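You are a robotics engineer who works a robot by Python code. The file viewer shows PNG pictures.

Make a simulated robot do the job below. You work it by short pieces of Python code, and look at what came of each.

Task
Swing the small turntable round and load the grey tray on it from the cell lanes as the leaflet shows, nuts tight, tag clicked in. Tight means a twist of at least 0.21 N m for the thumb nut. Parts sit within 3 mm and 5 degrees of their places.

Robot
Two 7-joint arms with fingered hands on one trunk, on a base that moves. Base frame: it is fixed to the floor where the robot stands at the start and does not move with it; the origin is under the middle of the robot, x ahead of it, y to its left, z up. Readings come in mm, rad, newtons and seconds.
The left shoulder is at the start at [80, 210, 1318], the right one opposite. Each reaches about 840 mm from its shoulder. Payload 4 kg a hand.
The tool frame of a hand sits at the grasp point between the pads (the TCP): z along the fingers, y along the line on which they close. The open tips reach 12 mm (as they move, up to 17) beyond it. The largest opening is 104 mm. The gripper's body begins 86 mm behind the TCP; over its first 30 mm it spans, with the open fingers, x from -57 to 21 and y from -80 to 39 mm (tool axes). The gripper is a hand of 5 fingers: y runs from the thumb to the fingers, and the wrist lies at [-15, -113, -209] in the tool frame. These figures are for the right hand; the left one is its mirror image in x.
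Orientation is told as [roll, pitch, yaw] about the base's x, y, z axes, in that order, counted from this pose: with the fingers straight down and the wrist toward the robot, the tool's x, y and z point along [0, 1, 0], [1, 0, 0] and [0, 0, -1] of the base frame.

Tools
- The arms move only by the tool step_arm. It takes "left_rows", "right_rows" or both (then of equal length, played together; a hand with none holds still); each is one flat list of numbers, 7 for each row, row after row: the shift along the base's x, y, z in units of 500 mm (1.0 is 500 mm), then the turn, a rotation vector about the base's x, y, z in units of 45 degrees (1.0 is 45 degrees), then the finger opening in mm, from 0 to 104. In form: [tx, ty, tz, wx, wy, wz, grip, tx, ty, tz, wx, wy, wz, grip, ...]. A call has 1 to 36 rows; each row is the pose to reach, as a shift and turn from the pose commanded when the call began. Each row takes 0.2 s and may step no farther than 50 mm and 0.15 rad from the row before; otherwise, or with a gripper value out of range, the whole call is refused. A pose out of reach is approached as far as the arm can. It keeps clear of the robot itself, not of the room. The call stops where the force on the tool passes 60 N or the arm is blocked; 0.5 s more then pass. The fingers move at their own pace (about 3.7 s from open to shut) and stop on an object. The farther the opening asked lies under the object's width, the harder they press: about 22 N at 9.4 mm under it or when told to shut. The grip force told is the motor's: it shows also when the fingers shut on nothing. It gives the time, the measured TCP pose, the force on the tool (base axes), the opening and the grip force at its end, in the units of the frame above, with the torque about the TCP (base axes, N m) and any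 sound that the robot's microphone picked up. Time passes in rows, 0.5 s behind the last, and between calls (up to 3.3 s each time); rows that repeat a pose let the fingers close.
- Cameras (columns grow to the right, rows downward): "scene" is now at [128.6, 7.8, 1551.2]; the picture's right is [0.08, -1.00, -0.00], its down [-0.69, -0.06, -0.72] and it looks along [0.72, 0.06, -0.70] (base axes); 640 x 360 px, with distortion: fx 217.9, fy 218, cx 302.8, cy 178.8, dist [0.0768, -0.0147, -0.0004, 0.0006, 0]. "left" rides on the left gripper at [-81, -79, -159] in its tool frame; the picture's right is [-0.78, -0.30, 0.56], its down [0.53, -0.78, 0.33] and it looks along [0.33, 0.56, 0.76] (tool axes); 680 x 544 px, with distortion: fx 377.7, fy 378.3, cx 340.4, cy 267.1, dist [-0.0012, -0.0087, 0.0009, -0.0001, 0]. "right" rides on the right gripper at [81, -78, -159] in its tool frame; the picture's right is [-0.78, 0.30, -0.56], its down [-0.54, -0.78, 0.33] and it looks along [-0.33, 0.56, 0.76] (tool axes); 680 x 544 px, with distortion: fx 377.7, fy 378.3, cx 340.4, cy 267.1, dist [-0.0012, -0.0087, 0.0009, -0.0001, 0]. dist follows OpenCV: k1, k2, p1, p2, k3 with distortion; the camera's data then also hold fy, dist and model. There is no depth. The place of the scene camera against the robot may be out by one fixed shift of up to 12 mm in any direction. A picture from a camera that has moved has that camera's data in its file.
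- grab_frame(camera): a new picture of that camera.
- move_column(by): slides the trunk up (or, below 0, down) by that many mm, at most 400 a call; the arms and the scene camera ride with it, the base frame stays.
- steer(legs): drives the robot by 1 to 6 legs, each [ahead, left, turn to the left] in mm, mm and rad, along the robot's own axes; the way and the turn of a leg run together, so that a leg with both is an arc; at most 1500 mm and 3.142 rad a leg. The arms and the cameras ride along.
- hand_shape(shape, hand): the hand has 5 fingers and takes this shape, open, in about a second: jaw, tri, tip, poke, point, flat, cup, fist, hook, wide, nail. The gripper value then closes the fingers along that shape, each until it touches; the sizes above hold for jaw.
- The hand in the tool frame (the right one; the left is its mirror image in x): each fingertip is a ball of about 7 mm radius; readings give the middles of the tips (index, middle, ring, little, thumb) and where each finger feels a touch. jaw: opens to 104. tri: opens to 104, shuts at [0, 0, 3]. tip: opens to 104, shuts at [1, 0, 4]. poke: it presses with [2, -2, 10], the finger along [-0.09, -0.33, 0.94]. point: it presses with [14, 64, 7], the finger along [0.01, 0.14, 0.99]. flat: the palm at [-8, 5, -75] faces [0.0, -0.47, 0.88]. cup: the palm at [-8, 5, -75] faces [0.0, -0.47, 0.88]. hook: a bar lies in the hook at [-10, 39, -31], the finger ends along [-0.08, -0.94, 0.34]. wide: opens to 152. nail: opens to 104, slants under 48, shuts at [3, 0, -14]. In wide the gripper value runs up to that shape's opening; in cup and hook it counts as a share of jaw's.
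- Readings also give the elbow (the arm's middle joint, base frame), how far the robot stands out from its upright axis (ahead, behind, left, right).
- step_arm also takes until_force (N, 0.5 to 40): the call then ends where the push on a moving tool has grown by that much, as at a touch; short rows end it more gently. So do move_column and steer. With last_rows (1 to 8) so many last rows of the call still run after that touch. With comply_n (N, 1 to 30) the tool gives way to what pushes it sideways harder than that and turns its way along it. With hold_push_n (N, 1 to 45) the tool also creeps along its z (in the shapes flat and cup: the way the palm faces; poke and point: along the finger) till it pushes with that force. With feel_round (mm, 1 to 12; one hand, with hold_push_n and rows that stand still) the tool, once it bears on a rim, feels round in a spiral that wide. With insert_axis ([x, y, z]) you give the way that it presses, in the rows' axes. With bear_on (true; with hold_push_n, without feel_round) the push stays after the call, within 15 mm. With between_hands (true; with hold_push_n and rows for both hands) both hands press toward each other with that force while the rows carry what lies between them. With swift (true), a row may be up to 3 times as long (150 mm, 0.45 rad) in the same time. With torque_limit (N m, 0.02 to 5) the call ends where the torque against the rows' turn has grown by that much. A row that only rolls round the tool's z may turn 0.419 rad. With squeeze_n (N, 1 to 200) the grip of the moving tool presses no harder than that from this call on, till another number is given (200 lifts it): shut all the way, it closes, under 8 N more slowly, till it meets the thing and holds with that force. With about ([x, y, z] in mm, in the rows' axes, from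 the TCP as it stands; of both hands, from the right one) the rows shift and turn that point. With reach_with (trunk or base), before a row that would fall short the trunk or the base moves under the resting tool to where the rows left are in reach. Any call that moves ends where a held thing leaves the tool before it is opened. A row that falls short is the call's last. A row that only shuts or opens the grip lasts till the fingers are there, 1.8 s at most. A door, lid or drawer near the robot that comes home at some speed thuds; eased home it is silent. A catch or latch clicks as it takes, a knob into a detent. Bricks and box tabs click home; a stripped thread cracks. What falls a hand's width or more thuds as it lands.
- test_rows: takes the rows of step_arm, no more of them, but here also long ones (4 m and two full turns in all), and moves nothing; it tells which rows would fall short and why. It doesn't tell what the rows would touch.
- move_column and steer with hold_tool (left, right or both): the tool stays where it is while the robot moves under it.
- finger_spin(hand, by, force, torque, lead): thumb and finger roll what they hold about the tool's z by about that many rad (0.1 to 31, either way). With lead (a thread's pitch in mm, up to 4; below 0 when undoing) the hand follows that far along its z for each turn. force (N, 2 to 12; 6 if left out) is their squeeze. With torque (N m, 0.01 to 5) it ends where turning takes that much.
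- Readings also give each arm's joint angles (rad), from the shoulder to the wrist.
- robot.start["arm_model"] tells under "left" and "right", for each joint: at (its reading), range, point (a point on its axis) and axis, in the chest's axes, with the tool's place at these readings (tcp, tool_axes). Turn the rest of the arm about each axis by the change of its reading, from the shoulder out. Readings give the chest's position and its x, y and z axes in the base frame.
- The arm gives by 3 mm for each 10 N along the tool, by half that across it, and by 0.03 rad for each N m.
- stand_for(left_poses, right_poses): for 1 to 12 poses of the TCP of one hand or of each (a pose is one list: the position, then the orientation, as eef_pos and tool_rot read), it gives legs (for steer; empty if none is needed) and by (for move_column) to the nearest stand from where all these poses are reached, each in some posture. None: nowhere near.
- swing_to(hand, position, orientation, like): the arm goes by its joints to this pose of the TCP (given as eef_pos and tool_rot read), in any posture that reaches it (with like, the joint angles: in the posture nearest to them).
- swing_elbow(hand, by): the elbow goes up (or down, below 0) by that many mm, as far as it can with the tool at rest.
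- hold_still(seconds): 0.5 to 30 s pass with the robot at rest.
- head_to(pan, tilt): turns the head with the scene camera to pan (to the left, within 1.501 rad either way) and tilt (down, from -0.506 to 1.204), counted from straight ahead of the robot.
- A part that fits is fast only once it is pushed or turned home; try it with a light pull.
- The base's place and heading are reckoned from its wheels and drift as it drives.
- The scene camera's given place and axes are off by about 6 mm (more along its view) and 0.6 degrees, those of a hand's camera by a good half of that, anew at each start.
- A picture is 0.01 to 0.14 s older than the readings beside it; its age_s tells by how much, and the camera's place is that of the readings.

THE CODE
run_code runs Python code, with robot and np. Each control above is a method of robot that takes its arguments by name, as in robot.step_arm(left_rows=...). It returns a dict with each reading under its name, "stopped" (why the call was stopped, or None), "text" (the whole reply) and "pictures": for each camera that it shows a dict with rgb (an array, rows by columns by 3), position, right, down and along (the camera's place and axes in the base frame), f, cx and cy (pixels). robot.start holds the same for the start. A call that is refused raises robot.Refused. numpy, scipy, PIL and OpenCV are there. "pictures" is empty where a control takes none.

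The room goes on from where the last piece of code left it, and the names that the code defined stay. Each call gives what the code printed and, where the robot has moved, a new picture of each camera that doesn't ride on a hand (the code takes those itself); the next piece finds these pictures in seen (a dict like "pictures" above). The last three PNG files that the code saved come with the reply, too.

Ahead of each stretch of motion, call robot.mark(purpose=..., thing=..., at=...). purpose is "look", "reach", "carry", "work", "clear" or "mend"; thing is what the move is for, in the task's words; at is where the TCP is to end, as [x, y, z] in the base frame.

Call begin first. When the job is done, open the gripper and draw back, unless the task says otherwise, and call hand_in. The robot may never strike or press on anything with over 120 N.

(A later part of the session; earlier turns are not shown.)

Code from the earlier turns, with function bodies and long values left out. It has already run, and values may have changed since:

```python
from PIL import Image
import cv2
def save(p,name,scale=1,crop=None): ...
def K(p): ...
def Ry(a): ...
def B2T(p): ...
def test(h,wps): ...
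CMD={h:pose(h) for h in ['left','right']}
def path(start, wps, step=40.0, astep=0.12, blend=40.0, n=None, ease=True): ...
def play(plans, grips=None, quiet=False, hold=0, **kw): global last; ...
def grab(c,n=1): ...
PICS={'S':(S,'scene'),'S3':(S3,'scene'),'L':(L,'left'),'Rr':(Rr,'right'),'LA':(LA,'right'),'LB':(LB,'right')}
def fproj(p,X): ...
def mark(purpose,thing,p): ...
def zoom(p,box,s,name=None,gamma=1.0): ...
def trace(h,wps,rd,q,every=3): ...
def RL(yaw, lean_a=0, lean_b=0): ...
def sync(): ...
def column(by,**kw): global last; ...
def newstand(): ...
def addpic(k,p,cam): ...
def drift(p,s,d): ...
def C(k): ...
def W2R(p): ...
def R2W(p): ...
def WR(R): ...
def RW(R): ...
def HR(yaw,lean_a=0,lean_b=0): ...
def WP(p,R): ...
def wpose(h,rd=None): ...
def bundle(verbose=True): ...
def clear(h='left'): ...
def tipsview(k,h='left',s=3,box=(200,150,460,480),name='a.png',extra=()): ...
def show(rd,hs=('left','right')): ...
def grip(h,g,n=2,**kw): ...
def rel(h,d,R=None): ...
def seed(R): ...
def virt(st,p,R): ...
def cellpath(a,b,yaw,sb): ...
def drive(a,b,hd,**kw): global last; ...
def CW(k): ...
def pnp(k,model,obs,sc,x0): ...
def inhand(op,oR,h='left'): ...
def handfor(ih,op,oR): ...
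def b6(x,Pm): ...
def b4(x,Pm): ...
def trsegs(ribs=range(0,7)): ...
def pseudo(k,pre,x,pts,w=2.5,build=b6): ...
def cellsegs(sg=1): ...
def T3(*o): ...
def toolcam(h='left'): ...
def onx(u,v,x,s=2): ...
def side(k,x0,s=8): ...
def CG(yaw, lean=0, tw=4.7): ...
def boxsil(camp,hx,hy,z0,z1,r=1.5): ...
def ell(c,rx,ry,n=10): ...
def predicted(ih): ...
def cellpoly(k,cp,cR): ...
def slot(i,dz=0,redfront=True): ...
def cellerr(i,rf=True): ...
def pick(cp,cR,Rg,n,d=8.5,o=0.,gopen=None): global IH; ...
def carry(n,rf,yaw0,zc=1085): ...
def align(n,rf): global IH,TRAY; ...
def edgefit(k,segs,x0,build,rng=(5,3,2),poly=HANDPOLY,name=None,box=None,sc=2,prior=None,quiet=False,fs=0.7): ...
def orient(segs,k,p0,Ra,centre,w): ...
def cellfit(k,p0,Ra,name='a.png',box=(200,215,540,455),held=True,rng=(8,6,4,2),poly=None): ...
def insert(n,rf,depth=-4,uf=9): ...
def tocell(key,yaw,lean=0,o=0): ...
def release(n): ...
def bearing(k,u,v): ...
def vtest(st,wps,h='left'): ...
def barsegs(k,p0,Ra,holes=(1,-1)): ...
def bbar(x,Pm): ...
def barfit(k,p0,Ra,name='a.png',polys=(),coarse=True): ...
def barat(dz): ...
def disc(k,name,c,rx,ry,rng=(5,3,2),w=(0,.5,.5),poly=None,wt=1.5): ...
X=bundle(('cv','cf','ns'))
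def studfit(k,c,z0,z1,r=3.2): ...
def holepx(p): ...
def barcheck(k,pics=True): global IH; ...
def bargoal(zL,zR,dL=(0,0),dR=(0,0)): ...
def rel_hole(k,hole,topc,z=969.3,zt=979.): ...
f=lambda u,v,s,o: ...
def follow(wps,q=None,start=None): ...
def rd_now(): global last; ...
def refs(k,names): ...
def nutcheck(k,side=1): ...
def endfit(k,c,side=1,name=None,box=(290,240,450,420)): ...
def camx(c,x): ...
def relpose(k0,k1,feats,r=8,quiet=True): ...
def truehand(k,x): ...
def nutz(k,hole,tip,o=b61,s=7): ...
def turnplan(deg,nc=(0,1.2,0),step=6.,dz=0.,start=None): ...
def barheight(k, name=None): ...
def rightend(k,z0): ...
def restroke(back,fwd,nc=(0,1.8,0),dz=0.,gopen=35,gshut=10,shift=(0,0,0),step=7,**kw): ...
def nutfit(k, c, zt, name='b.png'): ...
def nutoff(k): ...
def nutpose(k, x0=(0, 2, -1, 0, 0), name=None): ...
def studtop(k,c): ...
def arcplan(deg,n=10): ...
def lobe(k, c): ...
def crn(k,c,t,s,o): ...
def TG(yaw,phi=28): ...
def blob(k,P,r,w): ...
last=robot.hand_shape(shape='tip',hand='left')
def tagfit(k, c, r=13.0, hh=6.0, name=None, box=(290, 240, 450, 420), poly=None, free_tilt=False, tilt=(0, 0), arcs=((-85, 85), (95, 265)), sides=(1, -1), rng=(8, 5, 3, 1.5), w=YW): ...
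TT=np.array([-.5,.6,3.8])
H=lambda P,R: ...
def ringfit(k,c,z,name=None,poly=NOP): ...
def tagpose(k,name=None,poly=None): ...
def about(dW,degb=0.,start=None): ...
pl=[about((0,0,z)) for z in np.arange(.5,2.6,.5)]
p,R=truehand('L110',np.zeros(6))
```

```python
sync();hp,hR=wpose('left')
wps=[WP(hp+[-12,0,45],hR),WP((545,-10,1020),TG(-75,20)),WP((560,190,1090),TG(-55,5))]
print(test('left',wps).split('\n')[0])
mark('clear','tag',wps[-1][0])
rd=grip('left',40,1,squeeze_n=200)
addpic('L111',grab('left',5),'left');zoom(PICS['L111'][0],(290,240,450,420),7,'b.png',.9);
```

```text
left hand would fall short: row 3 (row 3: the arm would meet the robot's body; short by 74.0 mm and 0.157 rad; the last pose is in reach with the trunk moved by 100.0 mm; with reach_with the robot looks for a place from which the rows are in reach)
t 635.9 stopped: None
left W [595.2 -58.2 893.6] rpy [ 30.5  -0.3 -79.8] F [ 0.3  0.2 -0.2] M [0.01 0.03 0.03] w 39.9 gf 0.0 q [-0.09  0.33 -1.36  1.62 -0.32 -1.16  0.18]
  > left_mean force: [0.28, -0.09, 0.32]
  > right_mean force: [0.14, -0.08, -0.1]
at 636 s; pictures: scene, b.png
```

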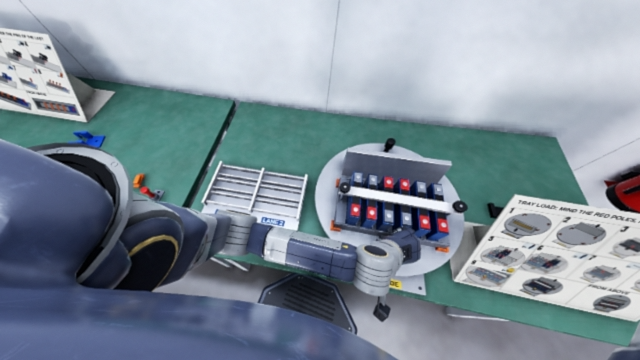

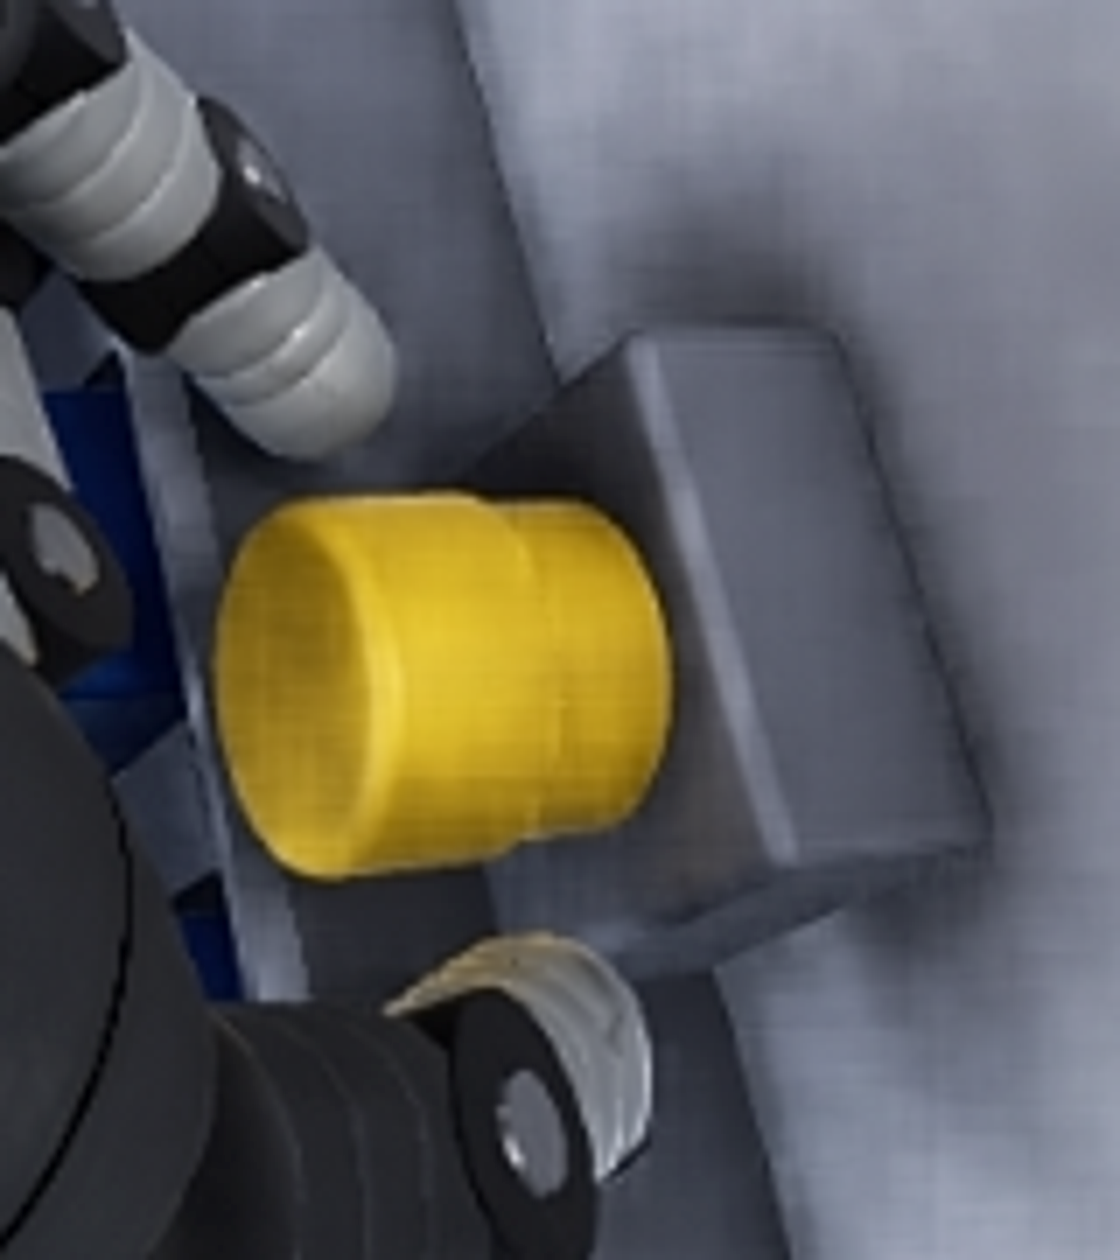

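```python
sync();hp,hR=wpose('left')
wps=[WP(hp+[-12,0,50],hR),WP((575,10,1030),TG(-78)),WP((660,290,1070),TG(-75))]
tx=test('left',wps).split('\n')[0];print(tx)
if tx.startswith('every'):
    mark('clear','tag',wps[-1][0])
    pl=path(CMD['left'],wps,step=32,blend=22)
    rd=play({'left':pl},{'left':[40]*4+[90]*(len(pl)-4)})
    addpic('S112',grab('scene',10),'scene');Image.fromarray(np.hstack([zoom(PICS[k][0],(305,130,480,305),4) for k in ('S101','S112')])).save('c.png')
    addpic('L112',grab('left',5),'left');save(PICS['L112'][0],'l.png',2)
    addpic('R112',grab('right',3),'right');save(PICS['R112'][0],'r.png',1)
    for n in ('cf1','cf2','cf5','cf6'): print(n,(blob('S112',B2T(X[n]),3.5,(0,.5,.5))-blob('S101',B2T(X[n]),3.5,(0,.5,.5))).round(1),(blob('S100',B2T(X[n]),3.5,(0,.5,.5))-blob('S59',B2T(X[n]),3.5,(0,.5,.5))).round(1))
```

```text
left hand would fall short: row 3 (row 3: the arm would meet the robot's body; short by 141.0 mm and 0.017 rad; the last pose is in reach with the trunk moved by 50.0 mm; with reach_with the robot looks for a place from which the rows are in reach)
at 636 s; pictures: scene
```

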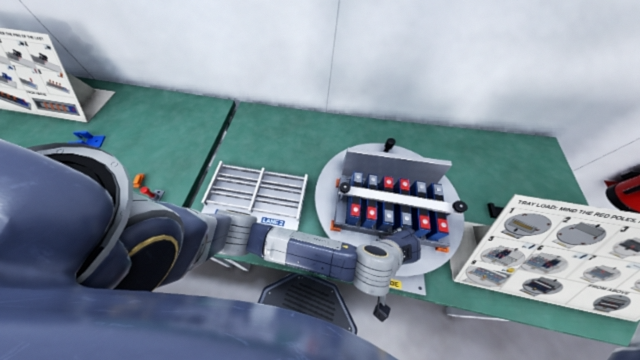

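```python
for end in ([WP((588,50,1020),TG(-80)),WP((740,300,1020),TG(-75))],[WP((588,40,1020),TG(-85)),WP((760,280,1020),TG(-90,20))],[WP((585,0,1030),TG(-85)),WP((600,90,1050),TG(-95,20))]):
    wps=[WP(hp+[-12,0,55],hR)]+end
    tx=test('left',wps).split('\n')[0];print(tx)
    if tx.startswith('every'): break
if tx.startswith('every'):
    mark('clear','tag',wps[-1][0])
    pl=path(CMD['left'],wps,step=32,blend=22)
    rd=play({'left':pl},{'left':[40]*5+[90]*(len(pl)-5)})
    addpic('S112',grab('scene',10),'scene');Image.fromarray(np.hstack([zoom(PICS[k][0],(305,130,480,305),4) for k in ('S101','S112')])).save('c.png')
    addpic('L112',grab('left',5),'left');save(PICS['L112'][0],'l.png',2)
    for n in ('cf1','cf2','cf5','cf6'): print(n,(blob('S112',B2T(X[n]),3.5,(0,.5,.5))-blob('S101',B2T(X[n]),3.5,(0,.5,.5))).round(1),(blob('S100',B2T(X[n]),3.5,(0,.5,.5))-blob('S59',B2T(X[n]),3.5,(0,.5,.5))).round(1))
```

```text
every row is in reach
t 640.4 stopped: None
left W [ 741.   301.1 1020.3] rpy [ 27.7   0.  -75.1] F [ 0.2  0.4 -0.3] M [ 0.02 -0.01  0.02] w 90.4 gf 0.2 q [ 1.63  1.17 -1.88  2.2   1.02 -0.79 -0.64]
cf1 [0.2 0.2 0. ] [0.3 1.1 0. ]
cf2 [0.  0.2 0. ] [0.2 1.2 0. ]
cf5 [-0.1 -0.   0. ] [-0.4  0.8  0. ]
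cf6 [-0.   0.3  0. ] [-0.7  1.2  0. ]
at 640 s; pictures: scene, c.png, l.png
```

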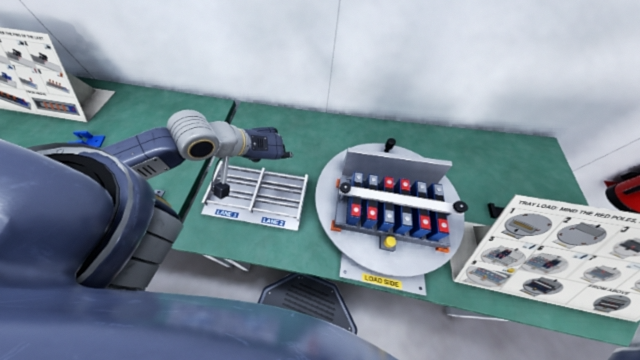

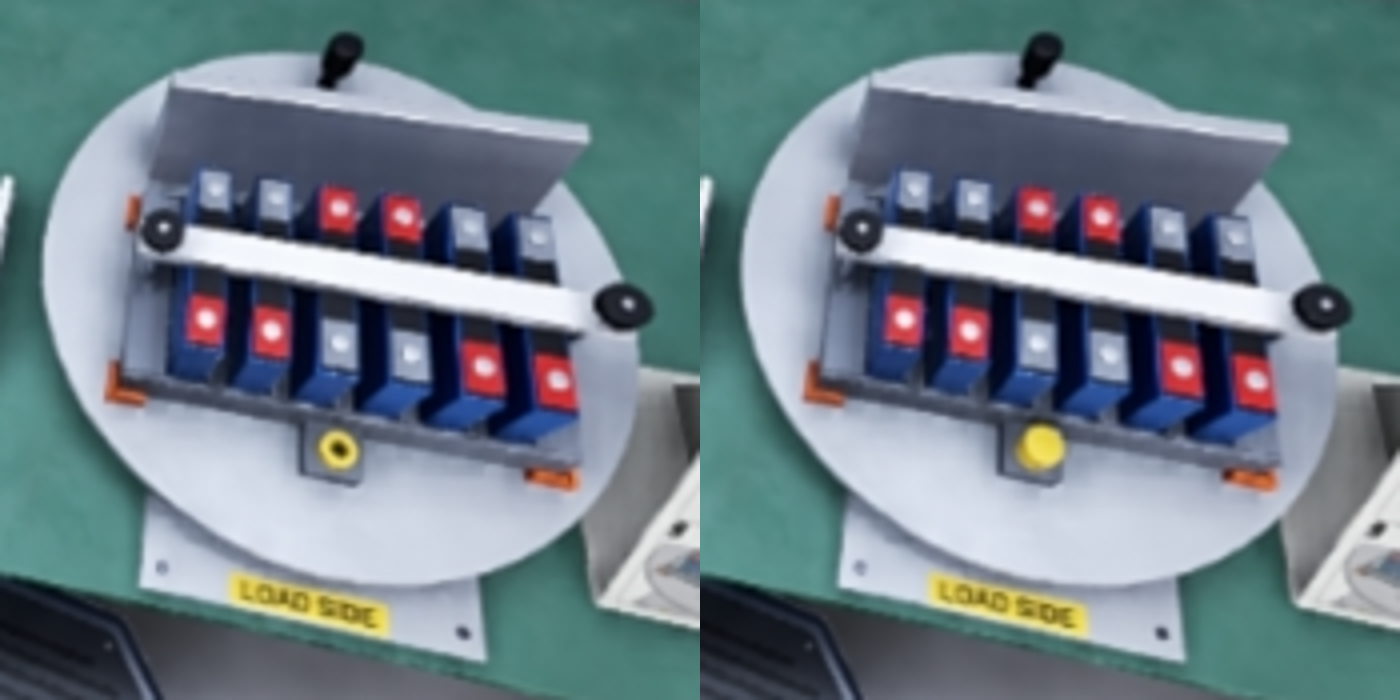

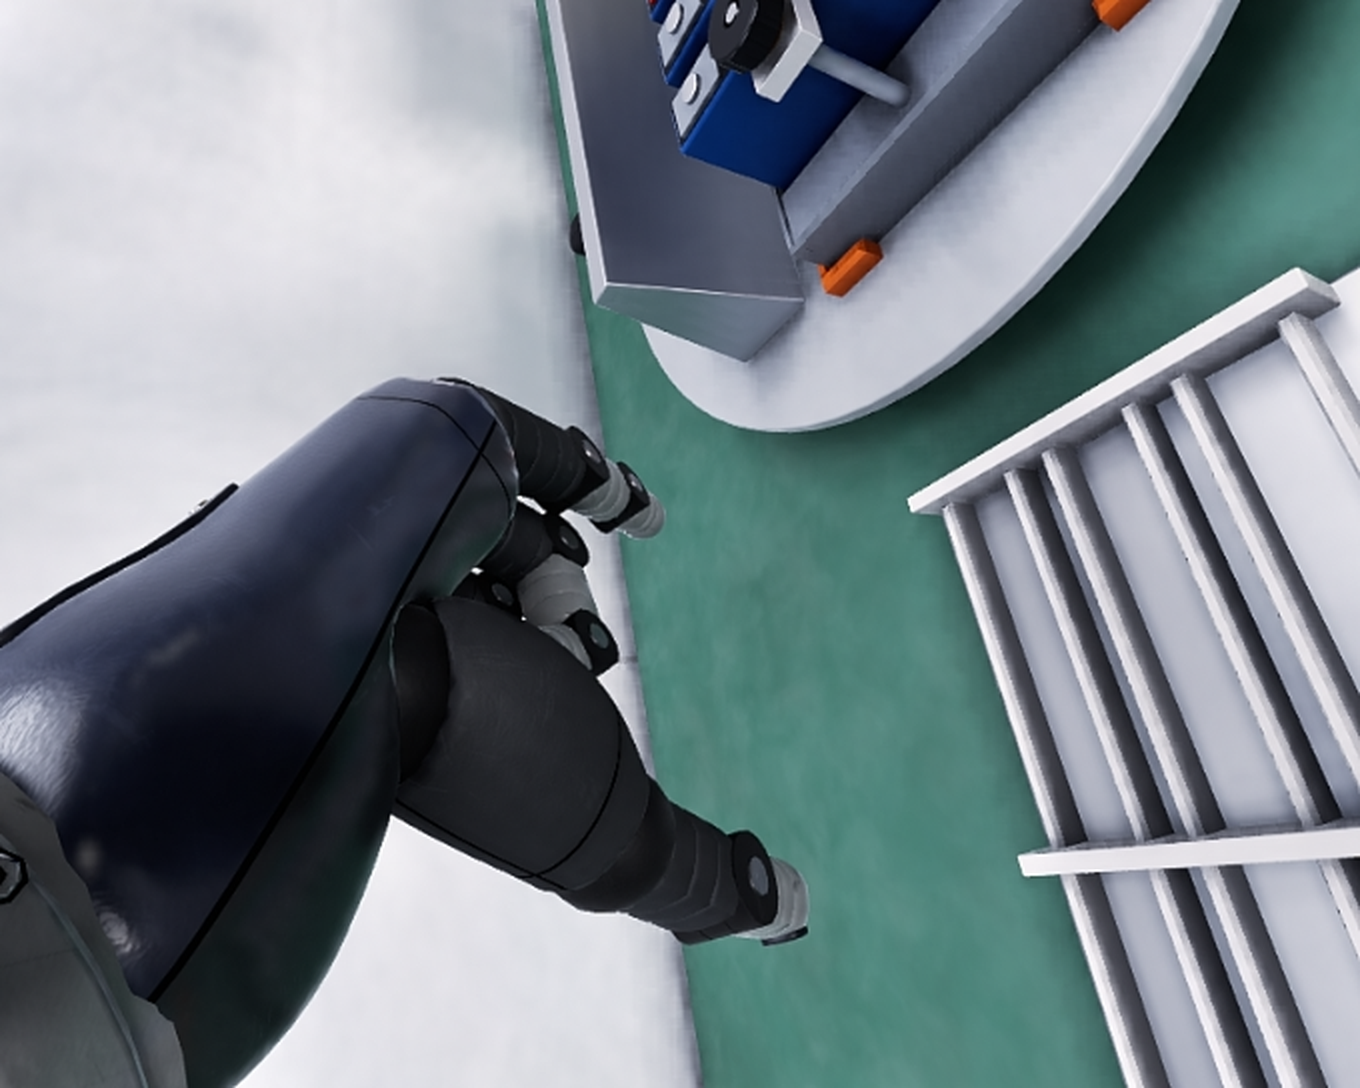

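```python
mark('clear','hands',CMD['right'][0])
last=robot.hand_shape(shape='jaw',hand='right');show(last)
addpic('S113',grab('scene',12),'scene')
im=zoom(PICS['S113'][0],(300,120,640,340),4).copy()
for n in X:
    if n.startswith('leaf'):
        u=fproj(CW('S113'),B2T(X[n]))[0];cv2.circle(im,(int((u[0]-300+.5)*4),int((u[1]-120+.5)*4)),5,(255,0,255),1)
Image.fromarray(im).save('a.png')
Image.fromarray(np.hstack([zoom(PICS['L112'][0],(345,0,425,70),9,None,.6),zoom(PICS['L100'][0],(250,90,330,160),9,None,.6)])).save('b.png')
Image.fromarray(np.rot90(zoom(PICS['L90'][0],(465,10,555,100),10),-1)).save('c.png')
```

```text
t 641.3 stopped: None
left W [ 740.8  300.9 1020.3] rpy [ 27.7  -0.1 -75.1] F [ 0.9 -0.   0.5] M [0.02 0.01 0.  ] w 90.4 gf 0.0 q [ 1.63  1.17 -1.88  2.2   1.02 -0.79 -0.64]
right W [ 778.  -596.9 1139.3] rpy [  0.1   0.1 -40. ] F [ 0.5  0.5 -0.1] M [-0.01 -0.03  0.01] w 95.6 gf 0.1 q [ 0.73  1.4   0.15  0.48  0.02 -1.25 -0.29]
at 645 s; pictures: scene, a.png, b.png, c.png
```

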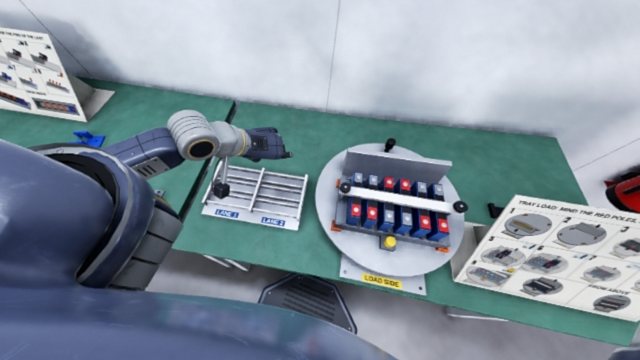

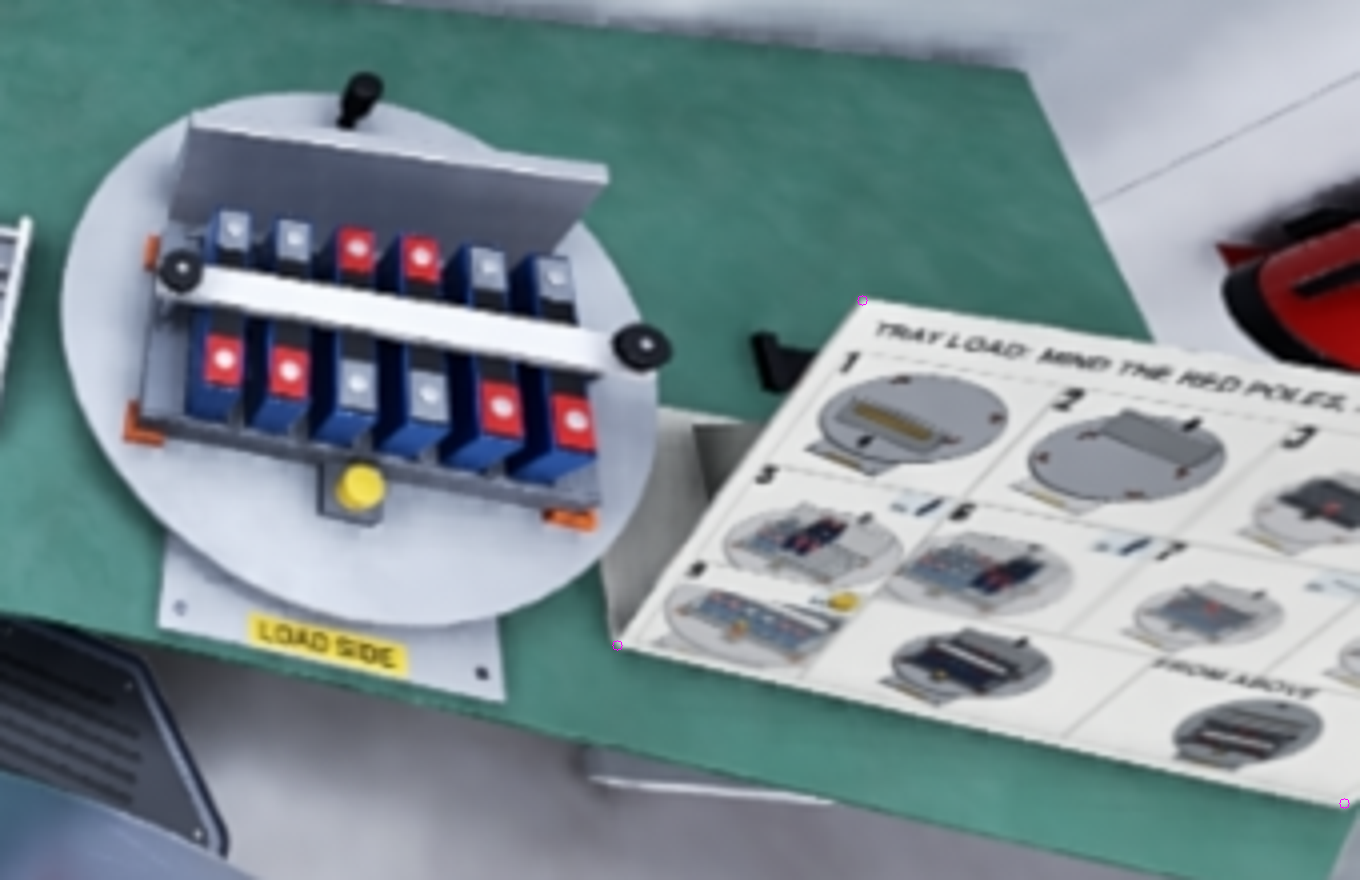

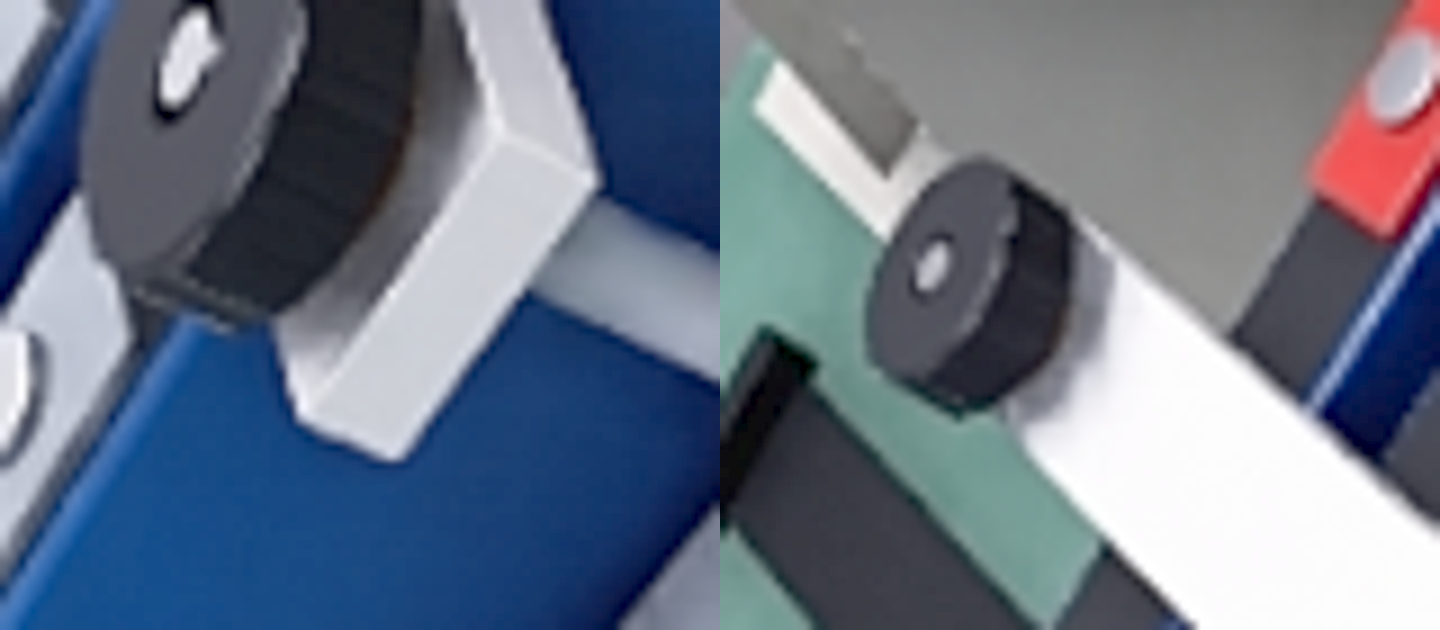

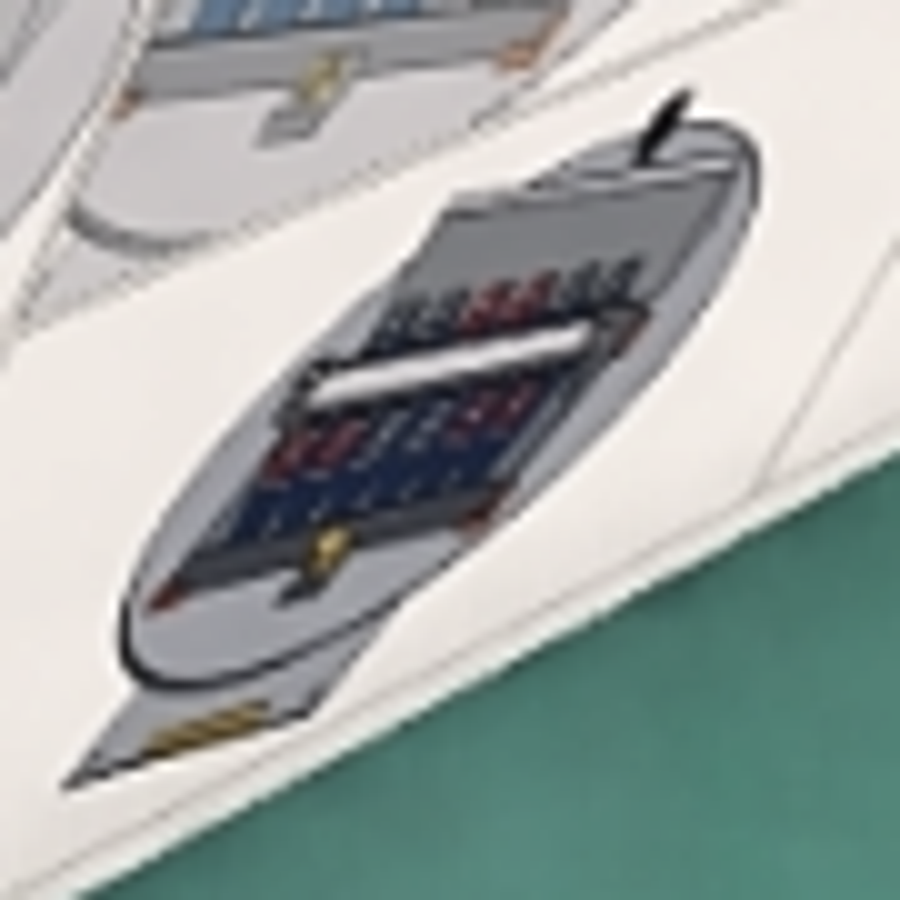

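Request:
hand_in()

```text
Handed in.
```

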